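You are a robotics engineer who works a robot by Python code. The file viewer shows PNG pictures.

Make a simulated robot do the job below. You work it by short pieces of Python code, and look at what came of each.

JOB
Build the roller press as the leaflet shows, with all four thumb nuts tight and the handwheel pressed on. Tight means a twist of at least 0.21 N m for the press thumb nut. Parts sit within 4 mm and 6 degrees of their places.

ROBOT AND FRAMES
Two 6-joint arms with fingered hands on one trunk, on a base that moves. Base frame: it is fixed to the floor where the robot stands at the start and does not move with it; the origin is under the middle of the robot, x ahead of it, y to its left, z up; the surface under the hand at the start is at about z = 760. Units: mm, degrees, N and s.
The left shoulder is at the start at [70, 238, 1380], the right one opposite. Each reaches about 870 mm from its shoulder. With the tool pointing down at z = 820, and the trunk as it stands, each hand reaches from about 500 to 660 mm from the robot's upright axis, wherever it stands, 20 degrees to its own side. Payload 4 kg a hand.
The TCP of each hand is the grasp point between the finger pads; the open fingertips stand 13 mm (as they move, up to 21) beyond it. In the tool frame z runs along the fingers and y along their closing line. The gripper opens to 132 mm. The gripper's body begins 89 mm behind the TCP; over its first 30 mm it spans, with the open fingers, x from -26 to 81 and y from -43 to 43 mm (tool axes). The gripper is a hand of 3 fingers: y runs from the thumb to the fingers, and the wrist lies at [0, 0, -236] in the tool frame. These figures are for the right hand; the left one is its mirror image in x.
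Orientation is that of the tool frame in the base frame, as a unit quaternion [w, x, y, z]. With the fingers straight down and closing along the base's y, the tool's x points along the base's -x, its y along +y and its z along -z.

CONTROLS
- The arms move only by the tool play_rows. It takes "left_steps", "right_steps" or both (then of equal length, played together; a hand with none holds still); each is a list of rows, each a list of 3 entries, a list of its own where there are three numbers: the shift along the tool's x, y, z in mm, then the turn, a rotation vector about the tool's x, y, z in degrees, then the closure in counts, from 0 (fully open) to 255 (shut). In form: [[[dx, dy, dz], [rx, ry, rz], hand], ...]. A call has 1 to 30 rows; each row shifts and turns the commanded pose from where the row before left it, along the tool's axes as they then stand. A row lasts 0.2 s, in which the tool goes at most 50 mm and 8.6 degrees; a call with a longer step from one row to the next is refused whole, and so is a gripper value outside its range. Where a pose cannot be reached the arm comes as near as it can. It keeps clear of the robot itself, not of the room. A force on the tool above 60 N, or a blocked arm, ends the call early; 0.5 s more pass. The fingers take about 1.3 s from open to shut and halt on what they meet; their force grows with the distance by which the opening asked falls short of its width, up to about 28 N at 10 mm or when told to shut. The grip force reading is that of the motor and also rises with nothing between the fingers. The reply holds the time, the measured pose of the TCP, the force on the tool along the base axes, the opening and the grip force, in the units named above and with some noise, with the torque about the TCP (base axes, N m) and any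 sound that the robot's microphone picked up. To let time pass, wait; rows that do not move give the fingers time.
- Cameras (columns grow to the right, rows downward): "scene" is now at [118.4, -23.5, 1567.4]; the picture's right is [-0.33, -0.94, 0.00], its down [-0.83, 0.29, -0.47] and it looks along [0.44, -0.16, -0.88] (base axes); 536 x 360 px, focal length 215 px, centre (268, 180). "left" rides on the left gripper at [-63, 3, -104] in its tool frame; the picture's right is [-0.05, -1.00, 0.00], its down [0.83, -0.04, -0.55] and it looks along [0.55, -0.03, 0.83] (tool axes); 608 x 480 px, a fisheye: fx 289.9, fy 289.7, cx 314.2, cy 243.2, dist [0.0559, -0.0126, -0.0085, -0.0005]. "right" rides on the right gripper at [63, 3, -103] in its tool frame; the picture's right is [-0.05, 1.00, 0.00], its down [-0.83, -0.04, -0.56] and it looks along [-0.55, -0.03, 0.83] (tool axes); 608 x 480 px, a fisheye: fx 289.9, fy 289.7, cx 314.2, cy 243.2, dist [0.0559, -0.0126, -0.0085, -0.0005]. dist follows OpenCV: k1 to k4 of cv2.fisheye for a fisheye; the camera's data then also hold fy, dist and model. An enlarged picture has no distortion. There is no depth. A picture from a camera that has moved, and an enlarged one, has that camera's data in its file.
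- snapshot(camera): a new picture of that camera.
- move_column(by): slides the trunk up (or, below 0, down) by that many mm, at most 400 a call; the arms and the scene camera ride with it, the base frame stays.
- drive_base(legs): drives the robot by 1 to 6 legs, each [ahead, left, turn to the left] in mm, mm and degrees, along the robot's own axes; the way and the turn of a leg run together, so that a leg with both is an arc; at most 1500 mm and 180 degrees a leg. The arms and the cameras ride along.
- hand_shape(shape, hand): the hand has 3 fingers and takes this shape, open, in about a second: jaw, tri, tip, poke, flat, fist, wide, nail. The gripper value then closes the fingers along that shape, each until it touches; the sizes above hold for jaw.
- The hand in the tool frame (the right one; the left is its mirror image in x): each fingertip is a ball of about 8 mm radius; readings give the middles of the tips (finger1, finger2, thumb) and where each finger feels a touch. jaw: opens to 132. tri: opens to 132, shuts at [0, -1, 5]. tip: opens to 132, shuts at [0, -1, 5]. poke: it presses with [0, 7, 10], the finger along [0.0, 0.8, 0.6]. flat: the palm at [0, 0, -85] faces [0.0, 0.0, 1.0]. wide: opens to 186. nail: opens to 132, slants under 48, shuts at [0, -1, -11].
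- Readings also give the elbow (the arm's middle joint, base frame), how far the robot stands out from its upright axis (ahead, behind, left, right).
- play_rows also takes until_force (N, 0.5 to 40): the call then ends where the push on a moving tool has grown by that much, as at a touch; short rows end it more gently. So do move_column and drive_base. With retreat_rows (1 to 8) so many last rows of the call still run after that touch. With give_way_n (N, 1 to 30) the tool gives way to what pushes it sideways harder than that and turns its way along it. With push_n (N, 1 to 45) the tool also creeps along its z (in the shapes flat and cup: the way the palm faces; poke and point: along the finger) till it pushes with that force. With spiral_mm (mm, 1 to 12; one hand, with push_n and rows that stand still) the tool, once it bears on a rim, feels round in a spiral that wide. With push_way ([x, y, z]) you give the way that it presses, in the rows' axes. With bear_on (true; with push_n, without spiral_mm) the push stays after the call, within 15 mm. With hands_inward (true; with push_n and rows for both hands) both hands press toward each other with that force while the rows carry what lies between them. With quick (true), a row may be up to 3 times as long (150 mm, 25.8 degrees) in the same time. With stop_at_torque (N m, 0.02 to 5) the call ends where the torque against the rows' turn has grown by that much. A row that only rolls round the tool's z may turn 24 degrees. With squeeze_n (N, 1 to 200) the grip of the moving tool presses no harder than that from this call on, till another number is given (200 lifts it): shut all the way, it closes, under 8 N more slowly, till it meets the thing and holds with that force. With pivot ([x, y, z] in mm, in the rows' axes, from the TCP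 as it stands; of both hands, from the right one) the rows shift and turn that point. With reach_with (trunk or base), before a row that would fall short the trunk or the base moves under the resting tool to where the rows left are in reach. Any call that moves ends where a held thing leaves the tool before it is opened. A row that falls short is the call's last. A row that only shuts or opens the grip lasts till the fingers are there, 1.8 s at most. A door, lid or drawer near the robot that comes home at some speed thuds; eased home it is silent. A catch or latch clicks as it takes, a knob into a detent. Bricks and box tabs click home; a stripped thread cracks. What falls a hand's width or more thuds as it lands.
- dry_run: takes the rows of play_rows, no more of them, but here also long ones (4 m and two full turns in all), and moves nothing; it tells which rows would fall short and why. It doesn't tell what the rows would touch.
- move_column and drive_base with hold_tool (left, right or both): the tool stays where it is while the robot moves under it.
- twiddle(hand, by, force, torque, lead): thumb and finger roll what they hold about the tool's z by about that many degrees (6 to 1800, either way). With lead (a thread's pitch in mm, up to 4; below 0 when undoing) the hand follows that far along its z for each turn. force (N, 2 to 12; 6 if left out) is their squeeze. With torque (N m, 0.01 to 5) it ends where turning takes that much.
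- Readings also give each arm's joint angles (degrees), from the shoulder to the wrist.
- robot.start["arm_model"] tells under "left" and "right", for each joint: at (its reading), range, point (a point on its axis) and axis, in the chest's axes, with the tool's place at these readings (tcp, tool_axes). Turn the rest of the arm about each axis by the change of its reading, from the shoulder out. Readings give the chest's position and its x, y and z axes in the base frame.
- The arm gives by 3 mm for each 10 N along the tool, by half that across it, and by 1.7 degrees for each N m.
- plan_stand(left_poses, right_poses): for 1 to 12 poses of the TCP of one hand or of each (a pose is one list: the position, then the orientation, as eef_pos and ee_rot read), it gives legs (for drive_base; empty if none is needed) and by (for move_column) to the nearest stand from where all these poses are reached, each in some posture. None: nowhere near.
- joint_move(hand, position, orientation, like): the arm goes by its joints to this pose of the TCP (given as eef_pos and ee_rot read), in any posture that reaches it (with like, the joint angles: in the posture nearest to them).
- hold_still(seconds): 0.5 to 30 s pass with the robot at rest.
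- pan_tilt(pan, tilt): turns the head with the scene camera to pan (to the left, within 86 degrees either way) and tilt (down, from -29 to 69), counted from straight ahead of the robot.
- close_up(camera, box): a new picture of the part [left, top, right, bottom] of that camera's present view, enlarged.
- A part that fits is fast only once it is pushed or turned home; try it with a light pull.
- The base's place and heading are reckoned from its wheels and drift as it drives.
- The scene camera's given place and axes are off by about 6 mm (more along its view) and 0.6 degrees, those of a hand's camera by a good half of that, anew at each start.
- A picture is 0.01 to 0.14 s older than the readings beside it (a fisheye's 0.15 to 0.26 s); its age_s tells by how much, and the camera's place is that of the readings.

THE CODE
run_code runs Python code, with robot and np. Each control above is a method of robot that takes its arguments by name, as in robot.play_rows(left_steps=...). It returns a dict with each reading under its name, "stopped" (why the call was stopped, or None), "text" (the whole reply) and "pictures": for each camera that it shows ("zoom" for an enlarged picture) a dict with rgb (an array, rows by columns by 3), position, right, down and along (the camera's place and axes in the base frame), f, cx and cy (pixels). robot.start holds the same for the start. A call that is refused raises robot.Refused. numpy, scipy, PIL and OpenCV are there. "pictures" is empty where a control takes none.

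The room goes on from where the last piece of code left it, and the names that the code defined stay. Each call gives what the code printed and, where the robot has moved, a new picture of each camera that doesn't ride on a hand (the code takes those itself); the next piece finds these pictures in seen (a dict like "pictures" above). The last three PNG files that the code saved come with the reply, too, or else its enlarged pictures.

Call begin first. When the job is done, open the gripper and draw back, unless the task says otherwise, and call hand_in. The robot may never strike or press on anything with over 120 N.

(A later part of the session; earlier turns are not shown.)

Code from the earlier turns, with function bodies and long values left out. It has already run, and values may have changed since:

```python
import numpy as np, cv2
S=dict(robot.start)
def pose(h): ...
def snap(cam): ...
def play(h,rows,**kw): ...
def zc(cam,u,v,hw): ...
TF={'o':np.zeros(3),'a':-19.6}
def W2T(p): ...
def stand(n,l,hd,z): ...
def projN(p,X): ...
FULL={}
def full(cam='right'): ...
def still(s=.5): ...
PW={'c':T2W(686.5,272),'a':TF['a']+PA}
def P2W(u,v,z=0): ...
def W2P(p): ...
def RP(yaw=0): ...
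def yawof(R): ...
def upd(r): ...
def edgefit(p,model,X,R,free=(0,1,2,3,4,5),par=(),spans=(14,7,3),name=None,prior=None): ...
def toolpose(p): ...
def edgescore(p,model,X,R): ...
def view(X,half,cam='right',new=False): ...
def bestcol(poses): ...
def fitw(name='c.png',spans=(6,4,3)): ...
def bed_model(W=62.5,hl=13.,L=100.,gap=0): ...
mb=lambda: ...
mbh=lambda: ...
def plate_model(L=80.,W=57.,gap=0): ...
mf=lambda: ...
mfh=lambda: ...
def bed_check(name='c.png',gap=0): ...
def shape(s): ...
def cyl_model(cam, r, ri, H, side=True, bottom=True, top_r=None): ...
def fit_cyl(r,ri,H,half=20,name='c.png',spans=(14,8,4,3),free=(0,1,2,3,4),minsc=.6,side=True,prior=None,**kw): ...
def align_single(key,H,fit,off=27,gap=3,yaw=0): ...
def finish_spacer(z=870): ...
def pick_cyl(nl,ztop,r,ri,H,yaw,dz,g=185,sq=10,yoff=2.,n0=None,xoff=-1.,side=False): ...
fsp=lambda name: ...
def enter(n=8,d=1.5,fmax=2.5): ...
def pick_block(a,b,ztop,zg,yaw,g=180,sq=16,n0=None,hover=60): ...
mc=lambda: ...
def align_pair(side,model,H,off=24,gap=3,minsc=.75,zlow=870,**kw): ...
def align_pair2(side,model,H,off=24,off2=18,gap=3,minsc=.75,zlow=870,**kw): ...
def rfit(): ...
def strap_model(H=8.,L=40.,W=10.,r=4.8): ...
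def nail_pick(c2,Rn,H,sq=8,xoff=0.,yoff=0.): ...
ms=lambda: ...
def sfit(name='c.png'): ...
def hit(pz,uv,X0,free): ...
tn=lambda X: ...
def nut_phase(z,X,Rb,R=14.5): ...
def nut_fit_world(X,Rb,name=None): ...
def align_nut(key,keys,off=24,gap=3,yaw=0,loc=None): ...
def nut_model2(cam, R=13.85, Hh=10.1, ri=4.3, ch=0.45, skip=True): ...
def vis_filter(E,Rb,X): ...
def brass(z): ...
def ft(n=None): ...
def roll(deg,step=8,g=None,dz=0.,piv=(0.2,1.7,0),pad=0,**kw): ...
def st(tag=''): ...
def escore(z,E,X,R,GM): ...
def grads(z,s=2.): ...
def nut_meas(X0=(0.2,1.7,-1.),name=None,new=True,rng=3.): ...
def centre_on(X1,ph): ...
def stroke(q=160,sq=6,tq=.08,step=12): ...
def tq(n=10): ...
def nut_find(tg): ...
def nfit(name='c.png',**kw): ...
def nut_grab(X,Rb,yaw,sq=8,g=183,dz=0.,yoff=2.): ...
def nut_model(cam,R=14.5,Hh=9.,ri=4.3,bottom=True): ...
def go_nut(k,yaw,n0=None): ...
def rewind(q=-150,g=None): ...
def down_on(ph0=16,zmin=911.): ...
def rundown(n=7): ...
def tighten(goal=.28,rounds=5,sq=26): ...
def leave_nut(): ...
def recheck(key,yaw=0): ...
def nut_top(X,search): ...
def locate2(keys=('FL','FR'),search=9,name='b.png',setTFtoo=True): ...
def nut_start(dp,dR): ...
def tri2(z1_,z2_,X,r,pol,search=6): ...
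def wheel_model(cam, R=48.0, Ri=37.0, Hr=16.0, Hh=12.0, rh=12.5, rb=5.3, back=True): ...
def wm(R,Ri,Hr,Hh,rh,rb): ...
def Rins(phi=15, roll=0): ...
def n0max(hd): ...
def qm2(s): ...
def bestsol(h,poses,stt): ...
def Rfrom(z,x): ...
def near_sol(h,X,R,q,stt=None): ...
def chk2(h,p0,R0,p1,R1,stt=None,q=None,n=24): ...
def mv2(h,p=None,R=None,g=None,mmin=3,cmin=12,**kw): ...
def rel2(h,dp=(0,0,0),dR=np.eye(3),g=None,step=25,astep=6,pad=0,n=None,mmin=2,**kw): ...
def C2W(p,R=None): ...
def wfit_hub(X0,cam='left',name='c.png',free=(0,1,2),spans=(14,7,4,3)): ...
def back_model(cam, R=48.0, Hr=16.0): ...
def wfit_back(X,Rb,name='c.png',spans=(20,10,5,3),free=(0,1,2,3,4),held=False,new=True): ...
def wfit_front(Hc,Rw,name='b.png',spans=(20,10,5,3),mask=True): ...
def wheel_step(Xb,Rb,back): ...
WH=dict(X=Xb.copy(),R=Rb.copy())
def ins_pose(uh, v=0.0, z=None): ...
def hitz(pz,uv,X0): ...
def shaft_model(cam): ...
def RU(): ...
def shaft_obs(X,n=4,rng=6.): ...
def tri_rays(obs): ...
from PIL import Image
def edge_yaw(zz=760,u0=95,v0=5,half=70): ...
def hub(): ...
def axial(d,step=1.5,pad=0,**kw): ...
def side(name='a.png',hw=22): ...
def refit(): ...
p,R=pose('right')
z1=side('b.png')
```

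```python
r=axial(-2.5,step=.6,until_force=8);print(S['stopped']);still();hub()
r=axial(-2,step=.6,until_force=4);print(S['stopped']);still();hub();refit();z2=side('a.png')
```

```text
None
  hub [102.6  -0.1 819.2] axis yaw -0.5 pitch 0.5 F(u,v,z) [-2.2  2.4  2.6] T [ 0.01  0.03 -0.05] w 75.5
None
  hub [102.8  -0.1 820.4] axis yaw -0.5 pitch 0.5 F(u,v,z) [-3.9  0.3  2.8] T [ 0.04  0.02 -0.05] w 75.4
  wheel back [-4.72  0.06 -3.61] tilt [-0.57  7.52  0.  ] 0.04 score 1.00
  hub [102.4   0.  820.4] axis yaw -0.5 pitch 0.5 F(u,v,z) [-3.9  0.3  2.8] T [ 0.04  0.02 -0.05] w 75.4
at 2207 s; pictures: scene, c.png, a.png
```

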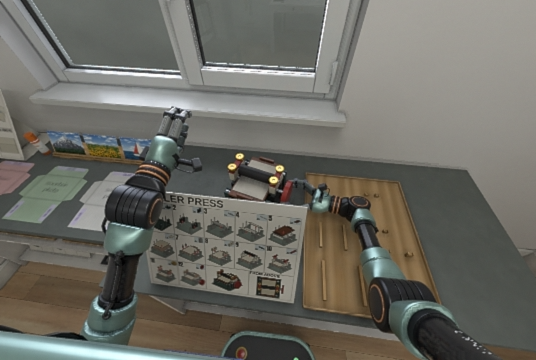

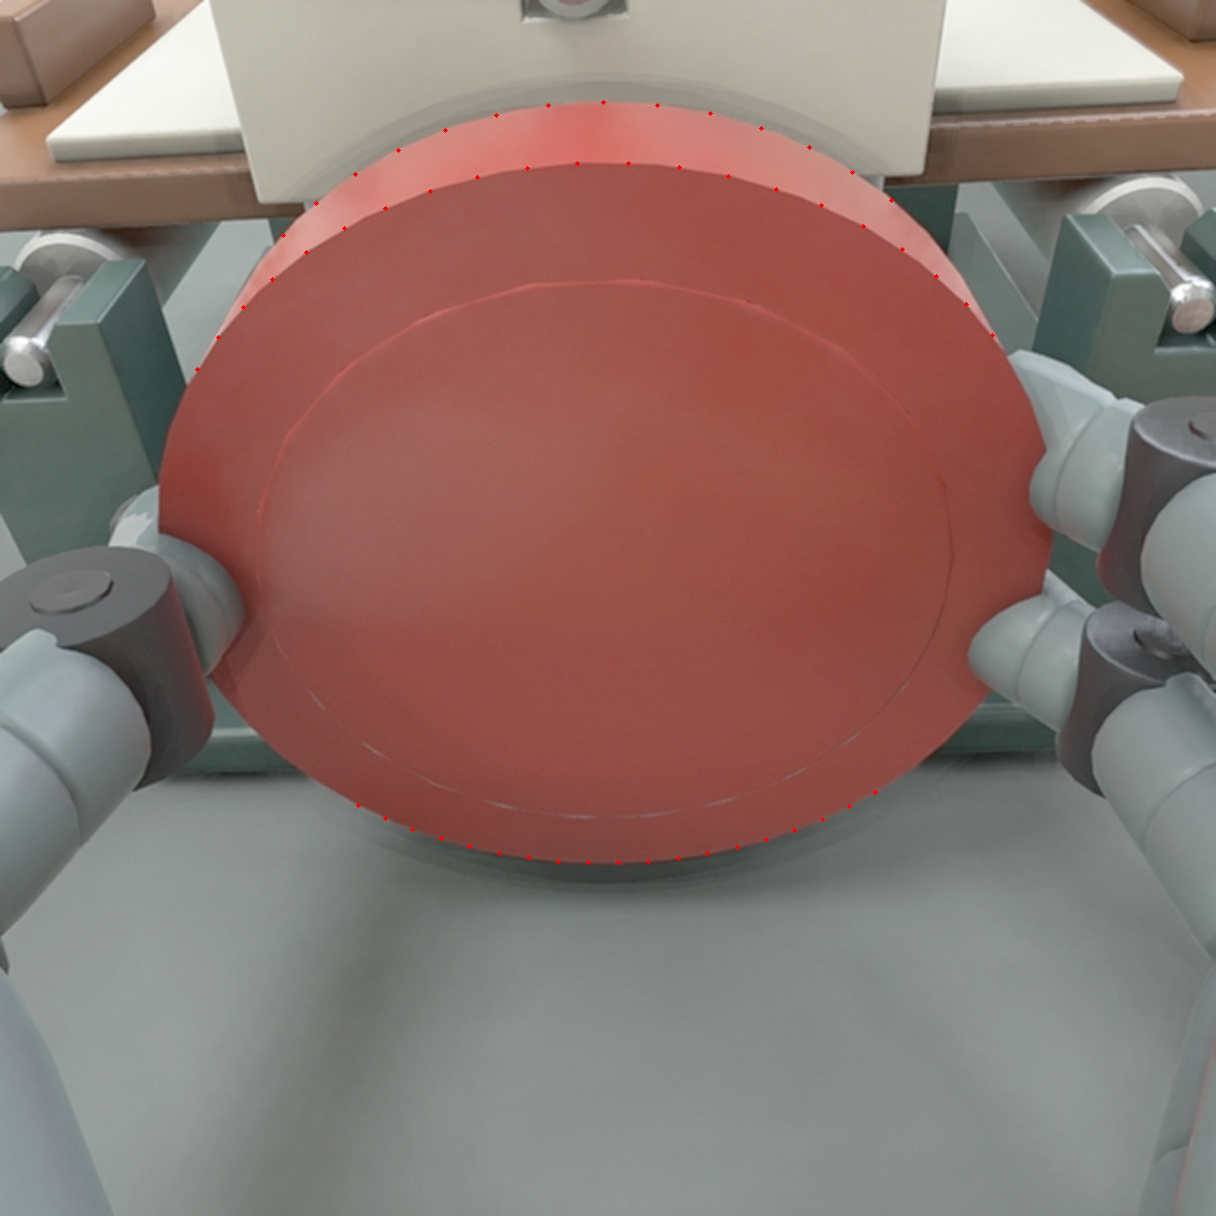

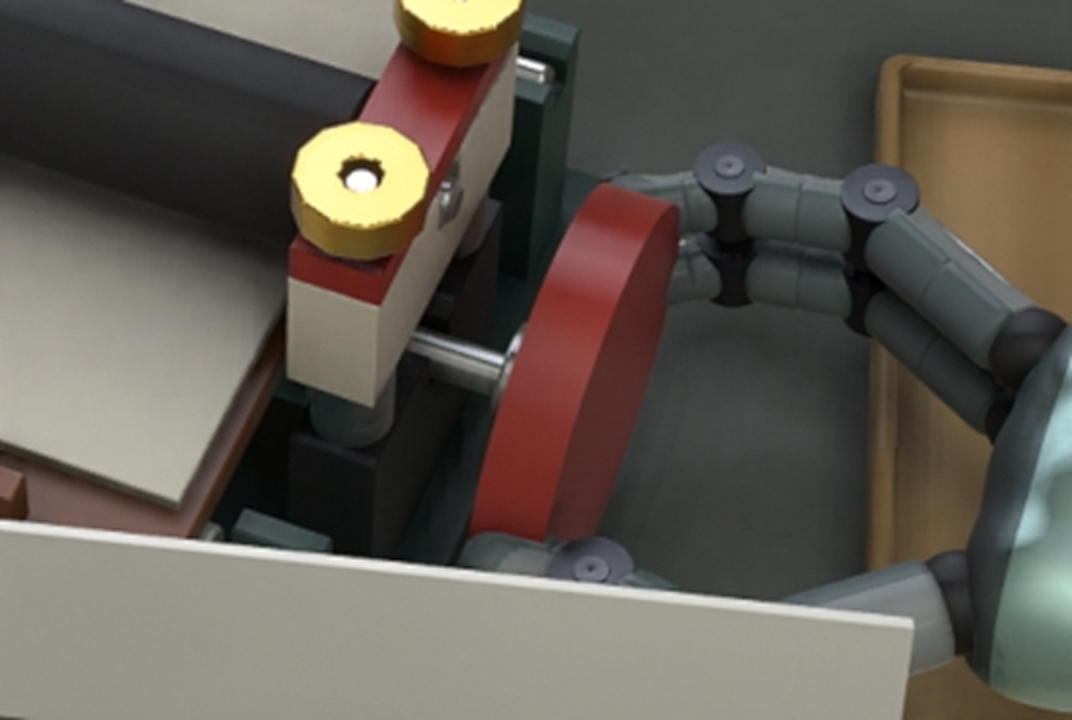

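```python
r=axial(-1.6,step=.4,until_force=4);print(S['stopped']);still();hub();refit();z3=side('a.png')
def shift(za,zb,box):
    A=cv2.cvtColor(cv2.resize(za['rgb'],(1072,720)),cv2.COLOR_RGB2GRAY).astype(np.float32);B=cv2.cvtColor(cv2.resize(zb['rgb'],(1072,720)),cv2.COLOR_RGB2GRAY).astype(np.float32)
    x0,y0,x1,y1=box;m=cv2.matchTemplate(B[y0-20:y1+20,x0-20:x1+20],A[y0:y1,x0:x1],cv2.TM_CCOEFF_NORMED);j,i=np.unravel_index(m.argmax(),m.shape);return i-20,j-20,round(float(m.max()),2)
for zz in(z2,z3): print('wheel',shift(z1,zz,(560,170,700,330)),'nut',shift(z1,zz,(280,110,440,300)))
```

```text
None
  hub [104.2  -1.1 820. ] axis yaw -0.5 pitch 0.5 F(u,v,z) [-3.6  0.4  2.8] T [ 0.    0.01 -0.08] w 75.4
  wheel back [-4.72  0.05 -3.57] tilt [-0.57  7.49  0.  ] 0.07 score 1.00
  hub [104.1  -1.1 819.9] axis yaw -0.5 pitch 0.4 F(u,v,z) [-3.6  0.4  2.8] T [ 0.    0.01 -0.08] w 75.4
wheel (np.int64(5), np.int64(3), 0.99) nut (np.int64(1), np.int64(0), 1.0)
wheel (np.int64(12), np.int64(6), 0.99) nut (np.int64(1), np.int64(0), 1.0)
at 2209 s; pictures: scene, c.png, a.png
```

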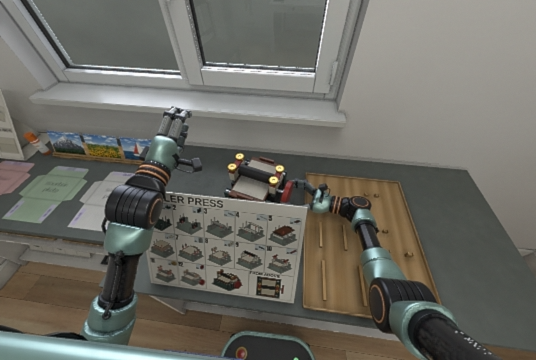

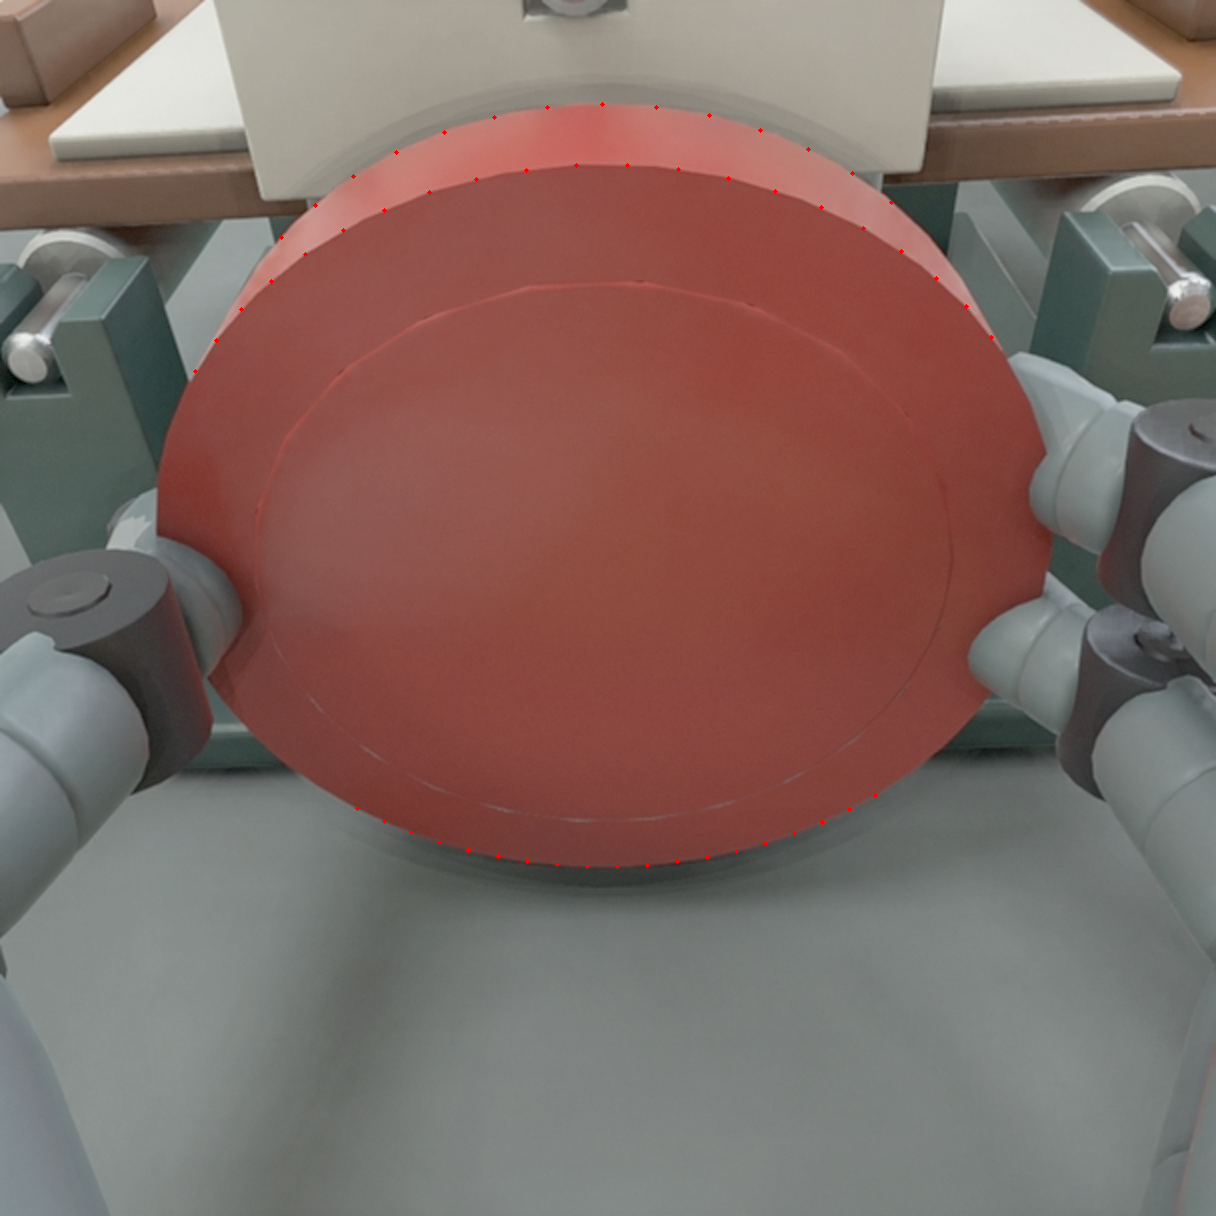

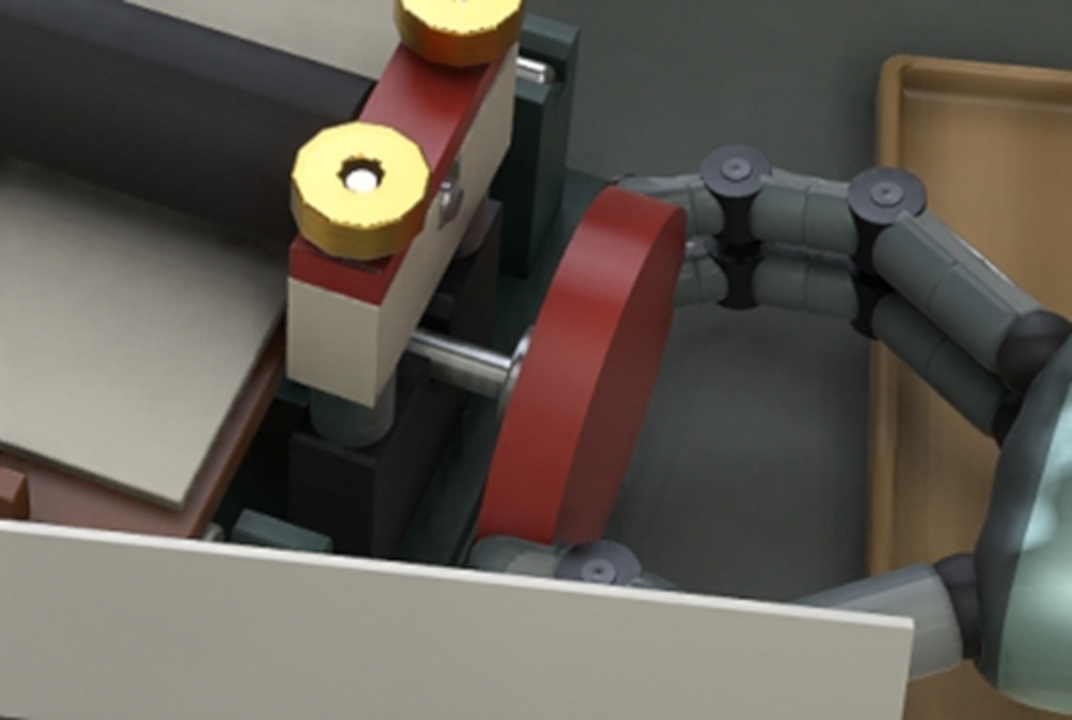

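```python
for zz in(z2,z3): print('felt',shift(z1,zz,(110,440,250,520)),'white pin',shift(z1,zz,(500,40,580,110)),'black roller',shift(z1,zz,(300,50,385,120)))
pl=full('left');print(W2P(pl['position']),RU().T@pl['along'],projN(pl,P2W(-86,0,820)))
Image.fromarray(pl['rgb']).save('b.png')
sc=snap('scene');u,v=projN(sc,P2W(0,0,840));Image.fromarray(zc('scene',u,v,40)['rgb']).resize((1072,720)).save('a.png')
print(W2P(pose('left')[0]),RU().T@pose('left')[1],S['left_joint angles'])
```

```text
felt (np.int64(2), np.int64(0), 1.0) white pin (np.int64(0), np.int64(-1), 0.99) black roller (np.int64(1), np.int64(-1), 1.0)
felt (np.int64(4), np.int64(1), 1.0) white pin (np.int64(0), np.int64(-1), 0.99) black roller (np.int64(1), np.int64(-1), 1.0)
[ -42.5  -203.79 1117.7 ] [-0.74  0.65  0.17] [642.14  70.96]
[-126.73 -122.11 1137.3 ] [[-0.93  0.25 -0.26]
 [-0.27 -0.01  0.96]
 [ 0.24  0.97  0.08]] [-5.6, 12.8, 0.0, 138.6, -0.3, -38.2, -1.0]
at 2209 s; pictures: b.png, a.png
```

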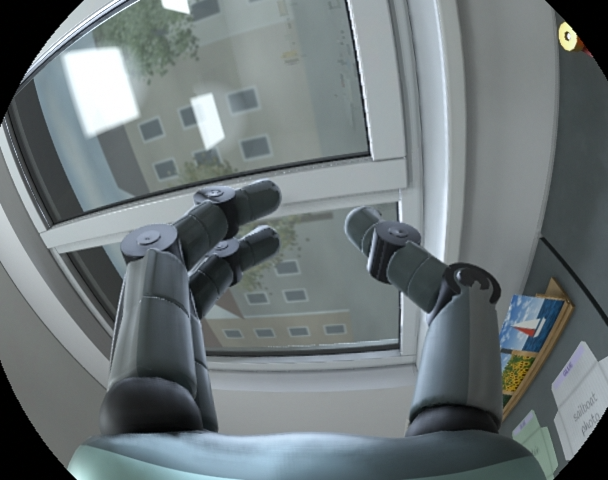

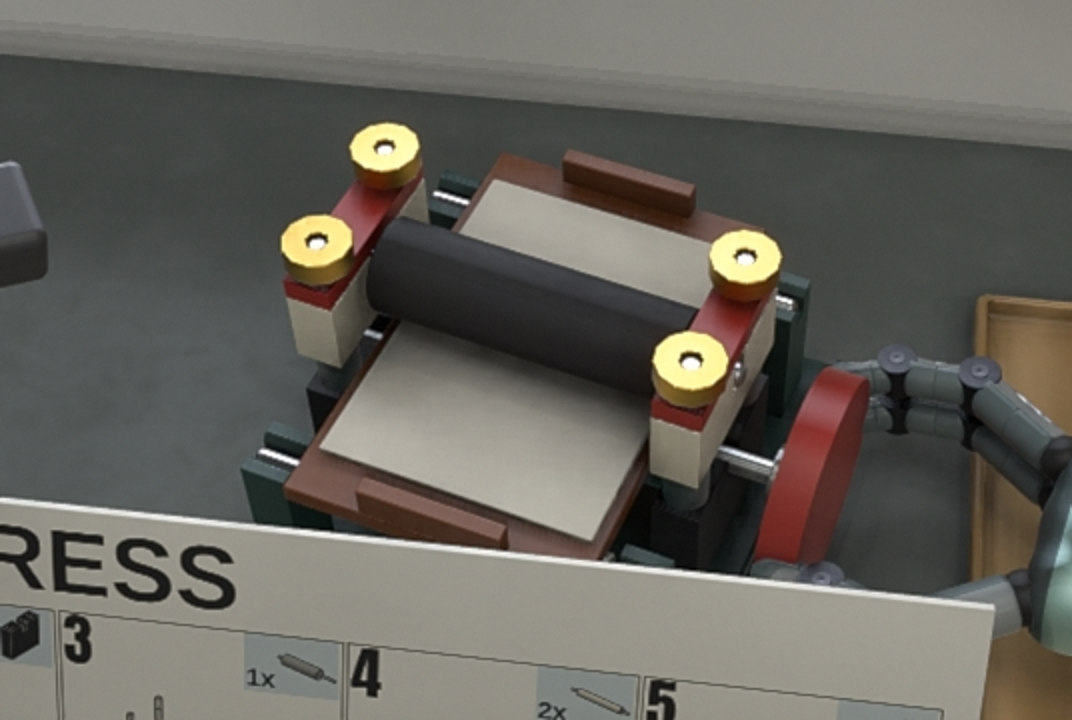

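```python
for i in range(3):
    r=axial(-1.0,step=.4,until_force=4);still();H=hub();zz=side('a.png');print('wheel',shift(z1,zz,(560,170,700,330)),'felt',shift(z1,zz,(110,440,250,520)))
    if (RU().T@np.array(S['right_mean force']))[0]<-5.5: break
```

```text
hub [106.1  -1.9 820. ] axis yaw -0.3 pitch 0.3 F(u,v,z) [-3.2  0.2  1.1] T [ 0.03 -0.02 -0.06] w 75.4
wheel (np.int64(18), np.int64(8), 0.99) felt (np.int64(6), np.int64(2), 1.0)
  hub [106.3  -1.9 820.1] axis yaw -0.3 pitch 0.3 F(u,v,z) [-5.3  1.   0.4] T [ 0.04  0.   -0.09] w 75.4
wheel (np.int64(18), np.int64(7), 0.98) felt (np.int64(6), np.int64(1), 1.0)
  ! heard: pop
  hub [111.   -1.  819.1] axis yaw -0.5 pitch 0.3 F(u,v,z) [ 0.1 -0.5 -0.1] T [-0.01 -0.01  0.02] w 75.4
wheel (np.int64(20), np.int64(19), 0.59) felt (np.int64(6), np.int64(2), 1.0)
at 2213 s; pictures: scene, a.png
```

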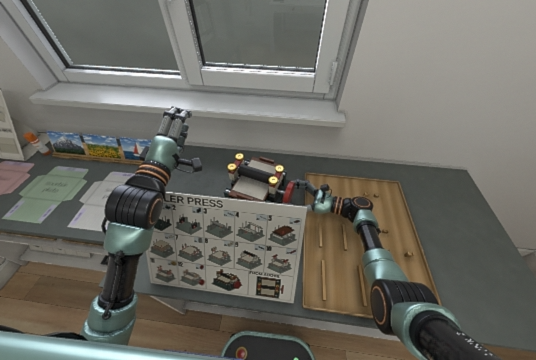

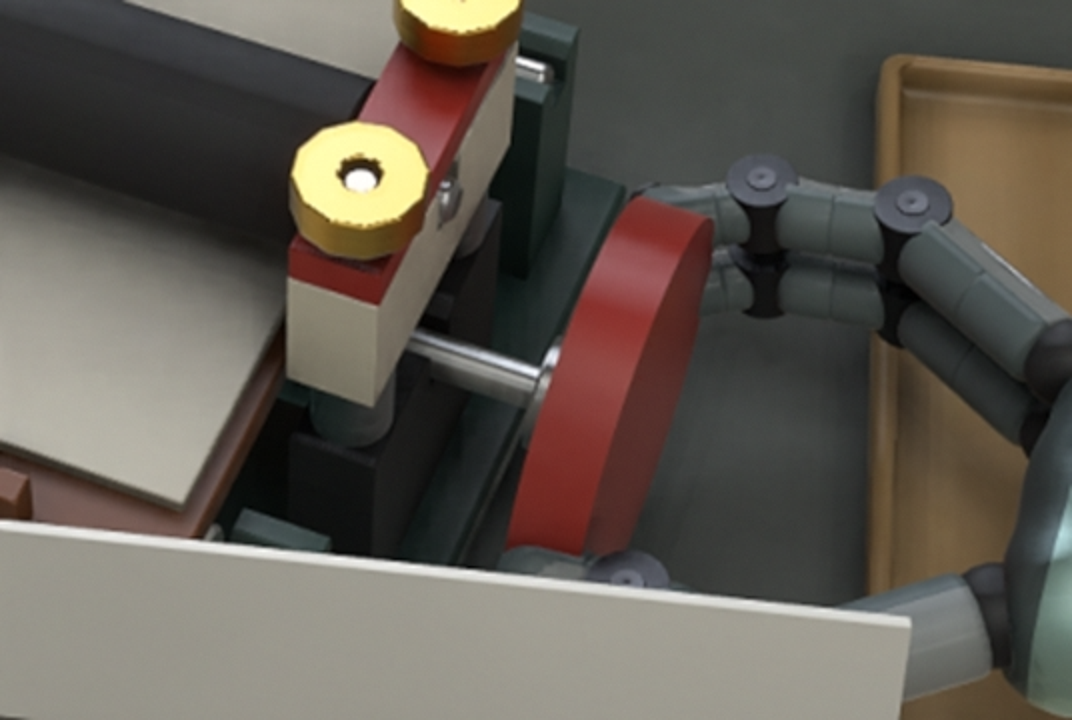

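```python
def rep():
    still();H=hub();zz=side('a.png');print('   wheel',shift(z1,zz,(560,170,700,330)),'felt',shift(z1,zz,(110,440,250,520)));return H,(RU().T@np.array(S['right_mean force']))
axial(4,step=.8,until_force=8);rep()
for i in range(8):
    axial(1.5,step=.5,until_force=8);H,F=rep()
    if F[0]>6.5: break
```

```text
hub [105.2   0.6 818.9] axis yaw -0.5 pitch 0.3 F(u,v,z) [ 1.6 -1.   0.6] T [-0.   -0.01 -0.03] w 75.4
   wheel (np.int64(17), np.int64(8), 0.98) felt (np.int64(6), np.int64(2), 1.0)
  hub [104.6   0.4 820. ] axis yaw -0.5 pitch 0.2 F(u,v,z) [ 1.6 -1.1  0.7] T [ 0.01 -0.02  0.  ] w 75.4
   wheel (np.int64(14), np.int64(7), 0.98) felt (np.int64(5), np.int64(1), 1.0)
  ! heard: snap
  hub [103.3  -0.5 818.9] axis yaw -0.4 pitch 0.4 F(u,v,z) [3.1 0.1 2. ] T [ 0.01 -0.01 -0.04] w 75.4
   wheel (np.int64(11), np.int64(3), 0.99) felt (np.int64(6), np.int64(1), 1.0)
  hub [101.9  -0.4 819.1] axis yaw -0.5 pitch 0.5 F(u,v,z) [3.3 0.3 2.4] T [ 0.01 -0.01  0.01] w 75.4
   wheel (np.int64(3), np.int64(0), 0.99) felt (np.int64(6), np.int64(1), 1.0)
  hub [101.4  -1.2 819.8] axis yaw -0.3 pitch 0.5 F(u,v,z) [3.7 0.6 2. ] T [0.   0.01 0.  ] w 75.4
   wheel (np.int64(-1), np.int64(0), 1.0) felt (np.int64(5), np.int64(1), 1.0)
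  hub [101.2  -1.1 819.7] axis yaw -0.5 pitch 0.3 F(u,v,z) [ 6.7 -0.9  2.5] T [-0.    0.02 -0.02] w 75.3
   wheel (np.int64(-1), np.int64(-1), 0.99) felt (np.int64(6), np.int64(0), 1.0)
at 2222 s; pictures: scene, a.png
```

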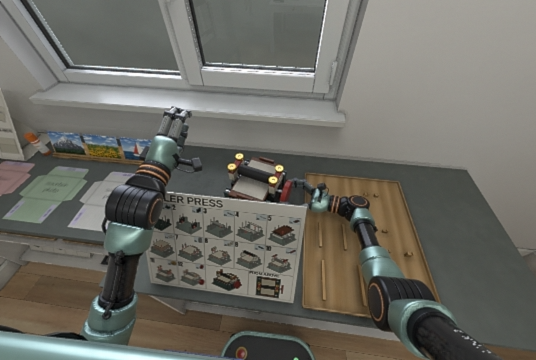

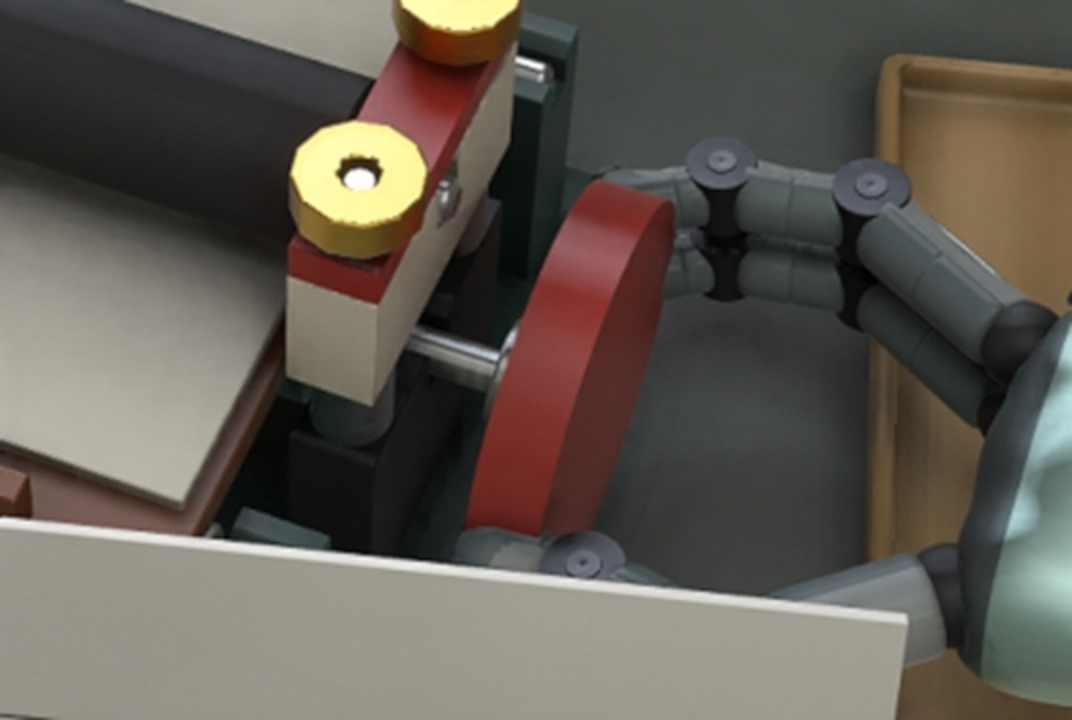

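```python
for i in range(4):
    F=RU().T@np.array(S['right_mean force']);p,R=pose('right')
    if np.linalg.norm(F)<1.5: break
    d=F*np.array([.4,.25,.25]);rel2('right',R.T@(RU()@d),step=.6,pad=1);H,F=rep()
g=[200,150,110,90,75,60,45,35,30,30]
play('right',[[[0,0,0],[0,0,0],k] for k in g]);still();print(S['right_width'],S.get('right_touch'),S['right_mean force'],S['right_fingertips'])
zz=side('a.png');print('   wheel',shift(z1,zz,(560,200,660,330)),'felt',shift(z1,zz,(110,440,250,520)))
Image.fromarray(snap('right')['rgb']).save('b.png')
```

```text
hub [101.3  -1.2 819.7] axis yaw -0.4 pitch 0.4 F(u,v,z) [ 4.5 -0.3  2.3] T [ 0.02 -0.01  0.  ] w 75.4
   wheel (np.int64(-1), np.int64(-1), 1.0) felt (np.int64(5), np.int64(1), 1.0)
  hub [101.5  -1.5 819.8] axis yaw -0.4 pitch 0.3 F(u,v,z) [0.4 0.4 0.9] T [ 0.01 -0.   -0.07] w 75.4
   wheel (np.int64(0), np.int64(1), 0.99) felt (np.int64(6), np.int64(2), 1.0)
116.0 None [-0.19, 0.03, -0.17] [[12.2, 65.8, 4.8], [-11.5, 66.8, 5.8], [-0.1, -67.5, 4.9]]
   wheel (np.int64(-1), np.int64(2), 1.0) felt (np.int64(6), np.int64(2), 1.0)
at 2230 s; pictures: scene, a.png, b.png
```

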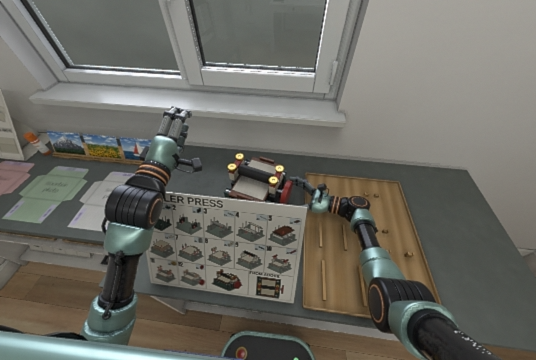

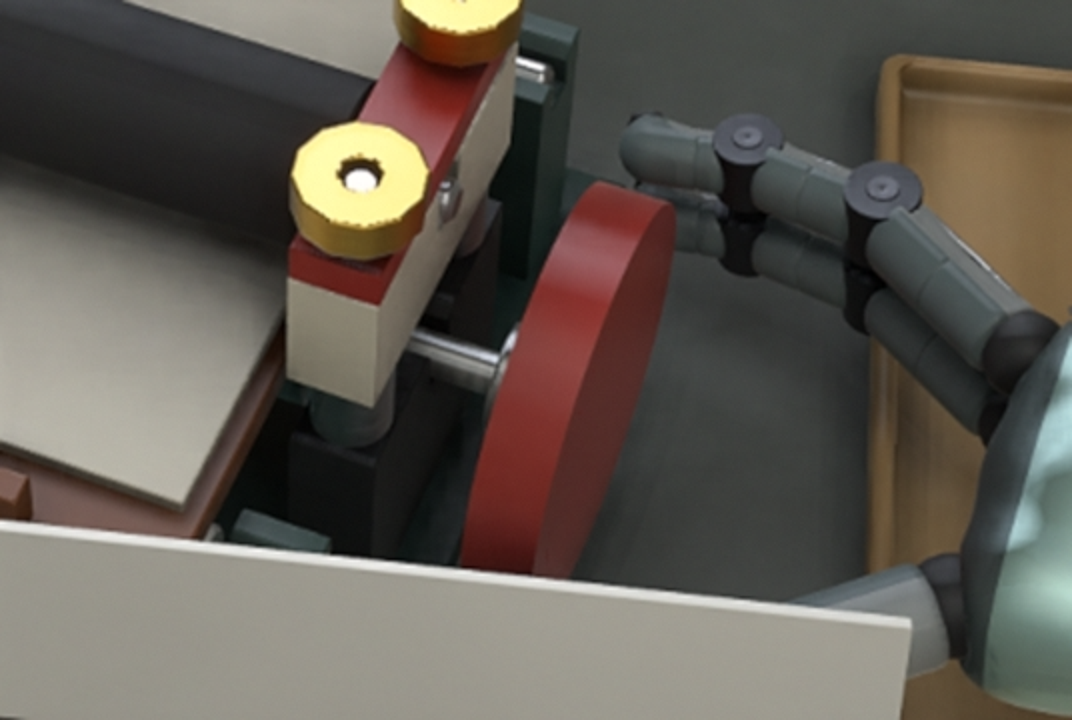

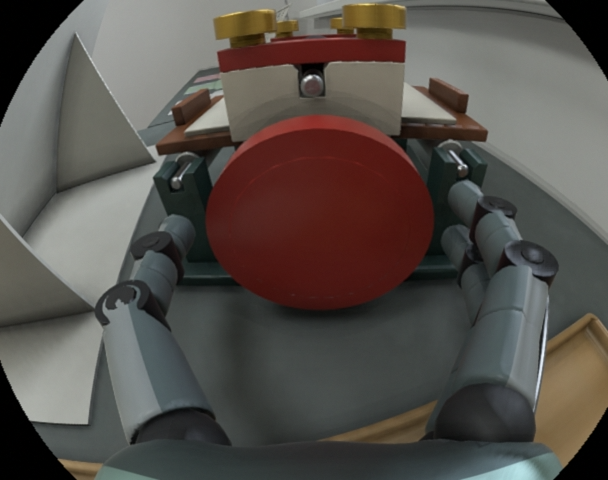

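```python
p,R=pose('right');rel2('right',R.T@(RU()@np.array([35,0,8])),step=8,until_force=4);print(S['stopped']);still()
t,R=toolpose(full());Xw=R.T@(P2W(126.5,0,819.5)-t);Rb=R.T@Rins(0)
X,Rb=wfit_back(Xw,Rb,held=False,spans=(20,10,5,3),name='c.png');ax=RU().T@(R@Rb[:,2]);print('back face',W2P(t+R@X),'axis yaw %.1f pitch %.1f'%(np.degrees(np.arctan2(ax[1],-ax[0])),np.degrees(np.arcsin(ax[2]))))
Image.fromarray(FULL['right']['rgb']).save('b.png')
x,y,h=S['robot x, y, heading'];n0,l0=W2T([x,y,0])[:2]
for zt in(1246,1300,1350,1400):
    stt=stand(n0,l0,h-TF['a'],zt)
    print(zt,[bestsol('right',[(P2W(u,0,z),Rins(ph))],stt)[:2] for u,z,ph in[(160,930,8),(120,980,30),(80,980,45),(60,980,55),(40,980,65)]])
```

```text
None
  wheel back [-7.42  0.7  32.35] tilt [-0.62  7.72  0.  ] 0.03 score 1.00
back face [125.22  -0.72 820.82] axis yaw -0.5 pitch 0.4
1246 [(np.float64(25.59919902900208), 'dn0'), (np.float64(19.05268407164801), 'dn0'), (np.float64(8.225820552041448), 'dn0'), (np.float64(2.556503998683887), 'dn0'), (np.float64(-1.920198083129904), 'dn0')]
1300 [(np.float64(28.026700524566408), 'dn0'), (np.float64(19.359627994887497), 'dn0'), (np.float64(9.031476732196605), 'dn0'), (np.float64(3.4005442799647554), 'dn0'), (np.float64(-1.153677466174198), 'dn0')]
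1350 [(np.float64(27.455581605692263), 'dn0'), (np.float64(19.673581668643475), 'dn0'), (np.float64(9.967373133958244), 'dn0'), (np.float64(4.483649340692519), 'dn0'), (np.float64(-0.05845814736238708), 'dn0')]
1400 [(np.float64(6.212027417333925), 'dn0'), (np.float64(19.994657517955424), 'dn0'), (np.float64(11.008315788989615), 'dn0'), (np.float64(5.763860211541104), 'dn0'), (np.float64(1.3192765305170262), 'dn0')]
at 2232 s; pictures: scene, c.png, b.png
```

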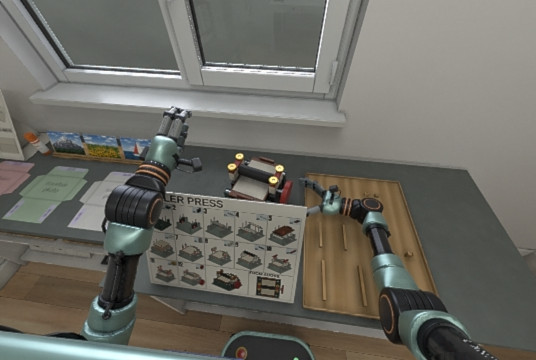

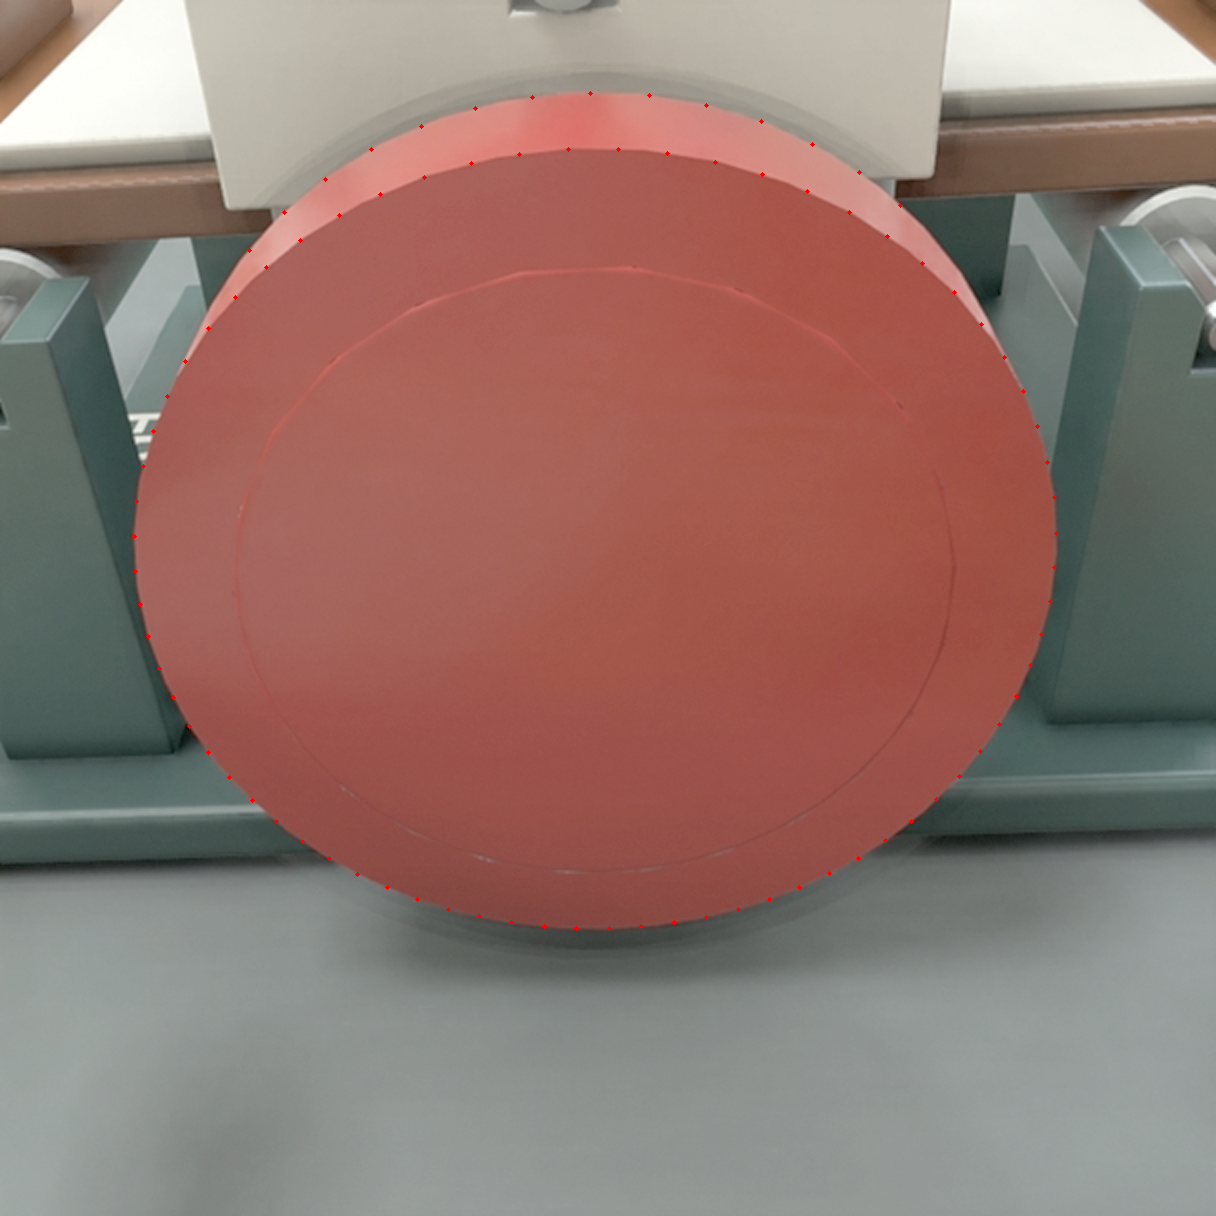

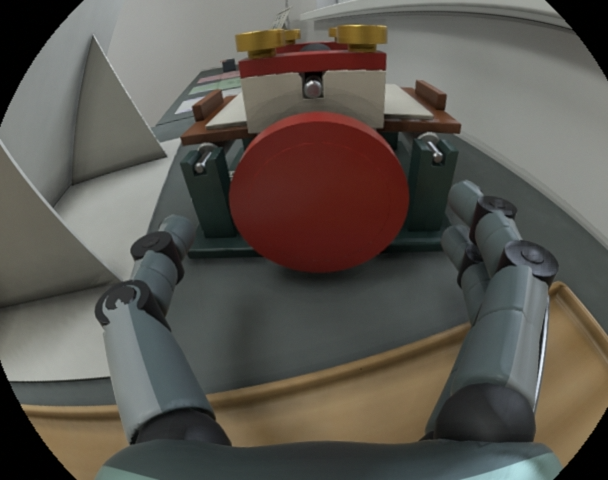

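```python
mv2('right',P2W(165,0,940),Rins(8),step=25)
upd(robot.move_column(by=60))
mv2('right',P2W(140,0,1010),Rins(25),step=25)
mv2('right',P2W(30,0,985),Rins(33),step=25);still()
print(W2T(S['right_elbow']))
pf=locate2(('FL','FR','BL','BR'),search=6,name='b.png')
z=view(P2W(0,0,849),125)
X,Rb,par,e=edgefit(z,mbh,P2W(0,0,849),RP(0),free=(0,1,5),spans=(8,4,3),name='a.png');print('bed',W2P(X),'yaw %.2f'%(yawof(Rb)-PW['a']),round(e,2),edgescore(z,mbh,X,Rb))
m=lambda:plate_model(80,57.48,25)
X,Rb,par,e=edgefit(z,m,P2W(0,0,852.5),RP(0),free=(0,1,5),spans=(8,4,3),name='c.png');print('felt',W2P(X),'yaw %.2f'%(yawof(Rb)-PW['a']),round(e,2),edgescore(z,m,X,Rb))
```

```text
right t 2233.9 pos [ 656.5 -160.2  939.9] yaw -129.1 z [0.624, 0.769, -0.139] F [0.4, 1.2, 0.4] T [-0.01, 0.0, -0.01] w 116.0 gf 0.1 stop None
right t 2236.2 pos [ 674.7 -140.  1009. ] yaw -129.3 z [0.574, 0.698, -0.428] F [0.5, 0.1, -0.1] T [0.01, -0.04, 0.02] w 116.0 gf 0.1 stop None
  ! right hand out of reach, approached as far as the arm can: row 5 (row 5: the arm would meet the robot's body; short by 12.0 mm and 1.0 degrees)
right t 2237.6 pos [736.6 -64.9 988.4] yaw -129.0 z [0.535, 0.66, -0.527] F [-0.5, 0.3, 0.0] T [-0.04, -0.01, 0.01] w 116.0 gf 0.2 stop None
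[ 314.53   -3.33 1052.  ]
  press moved by [-0.37 -1.64] yaw 0.24 post top z 907.7
bed [  0.88   1.94 849.  ] yaw 0.14 0.48 0.93
felt [  1.27   0.96 852.5 ] yaw 0.21 0.28 0.921875
at 2238 s; pictures: scene, b.png, a.png, c.png
```

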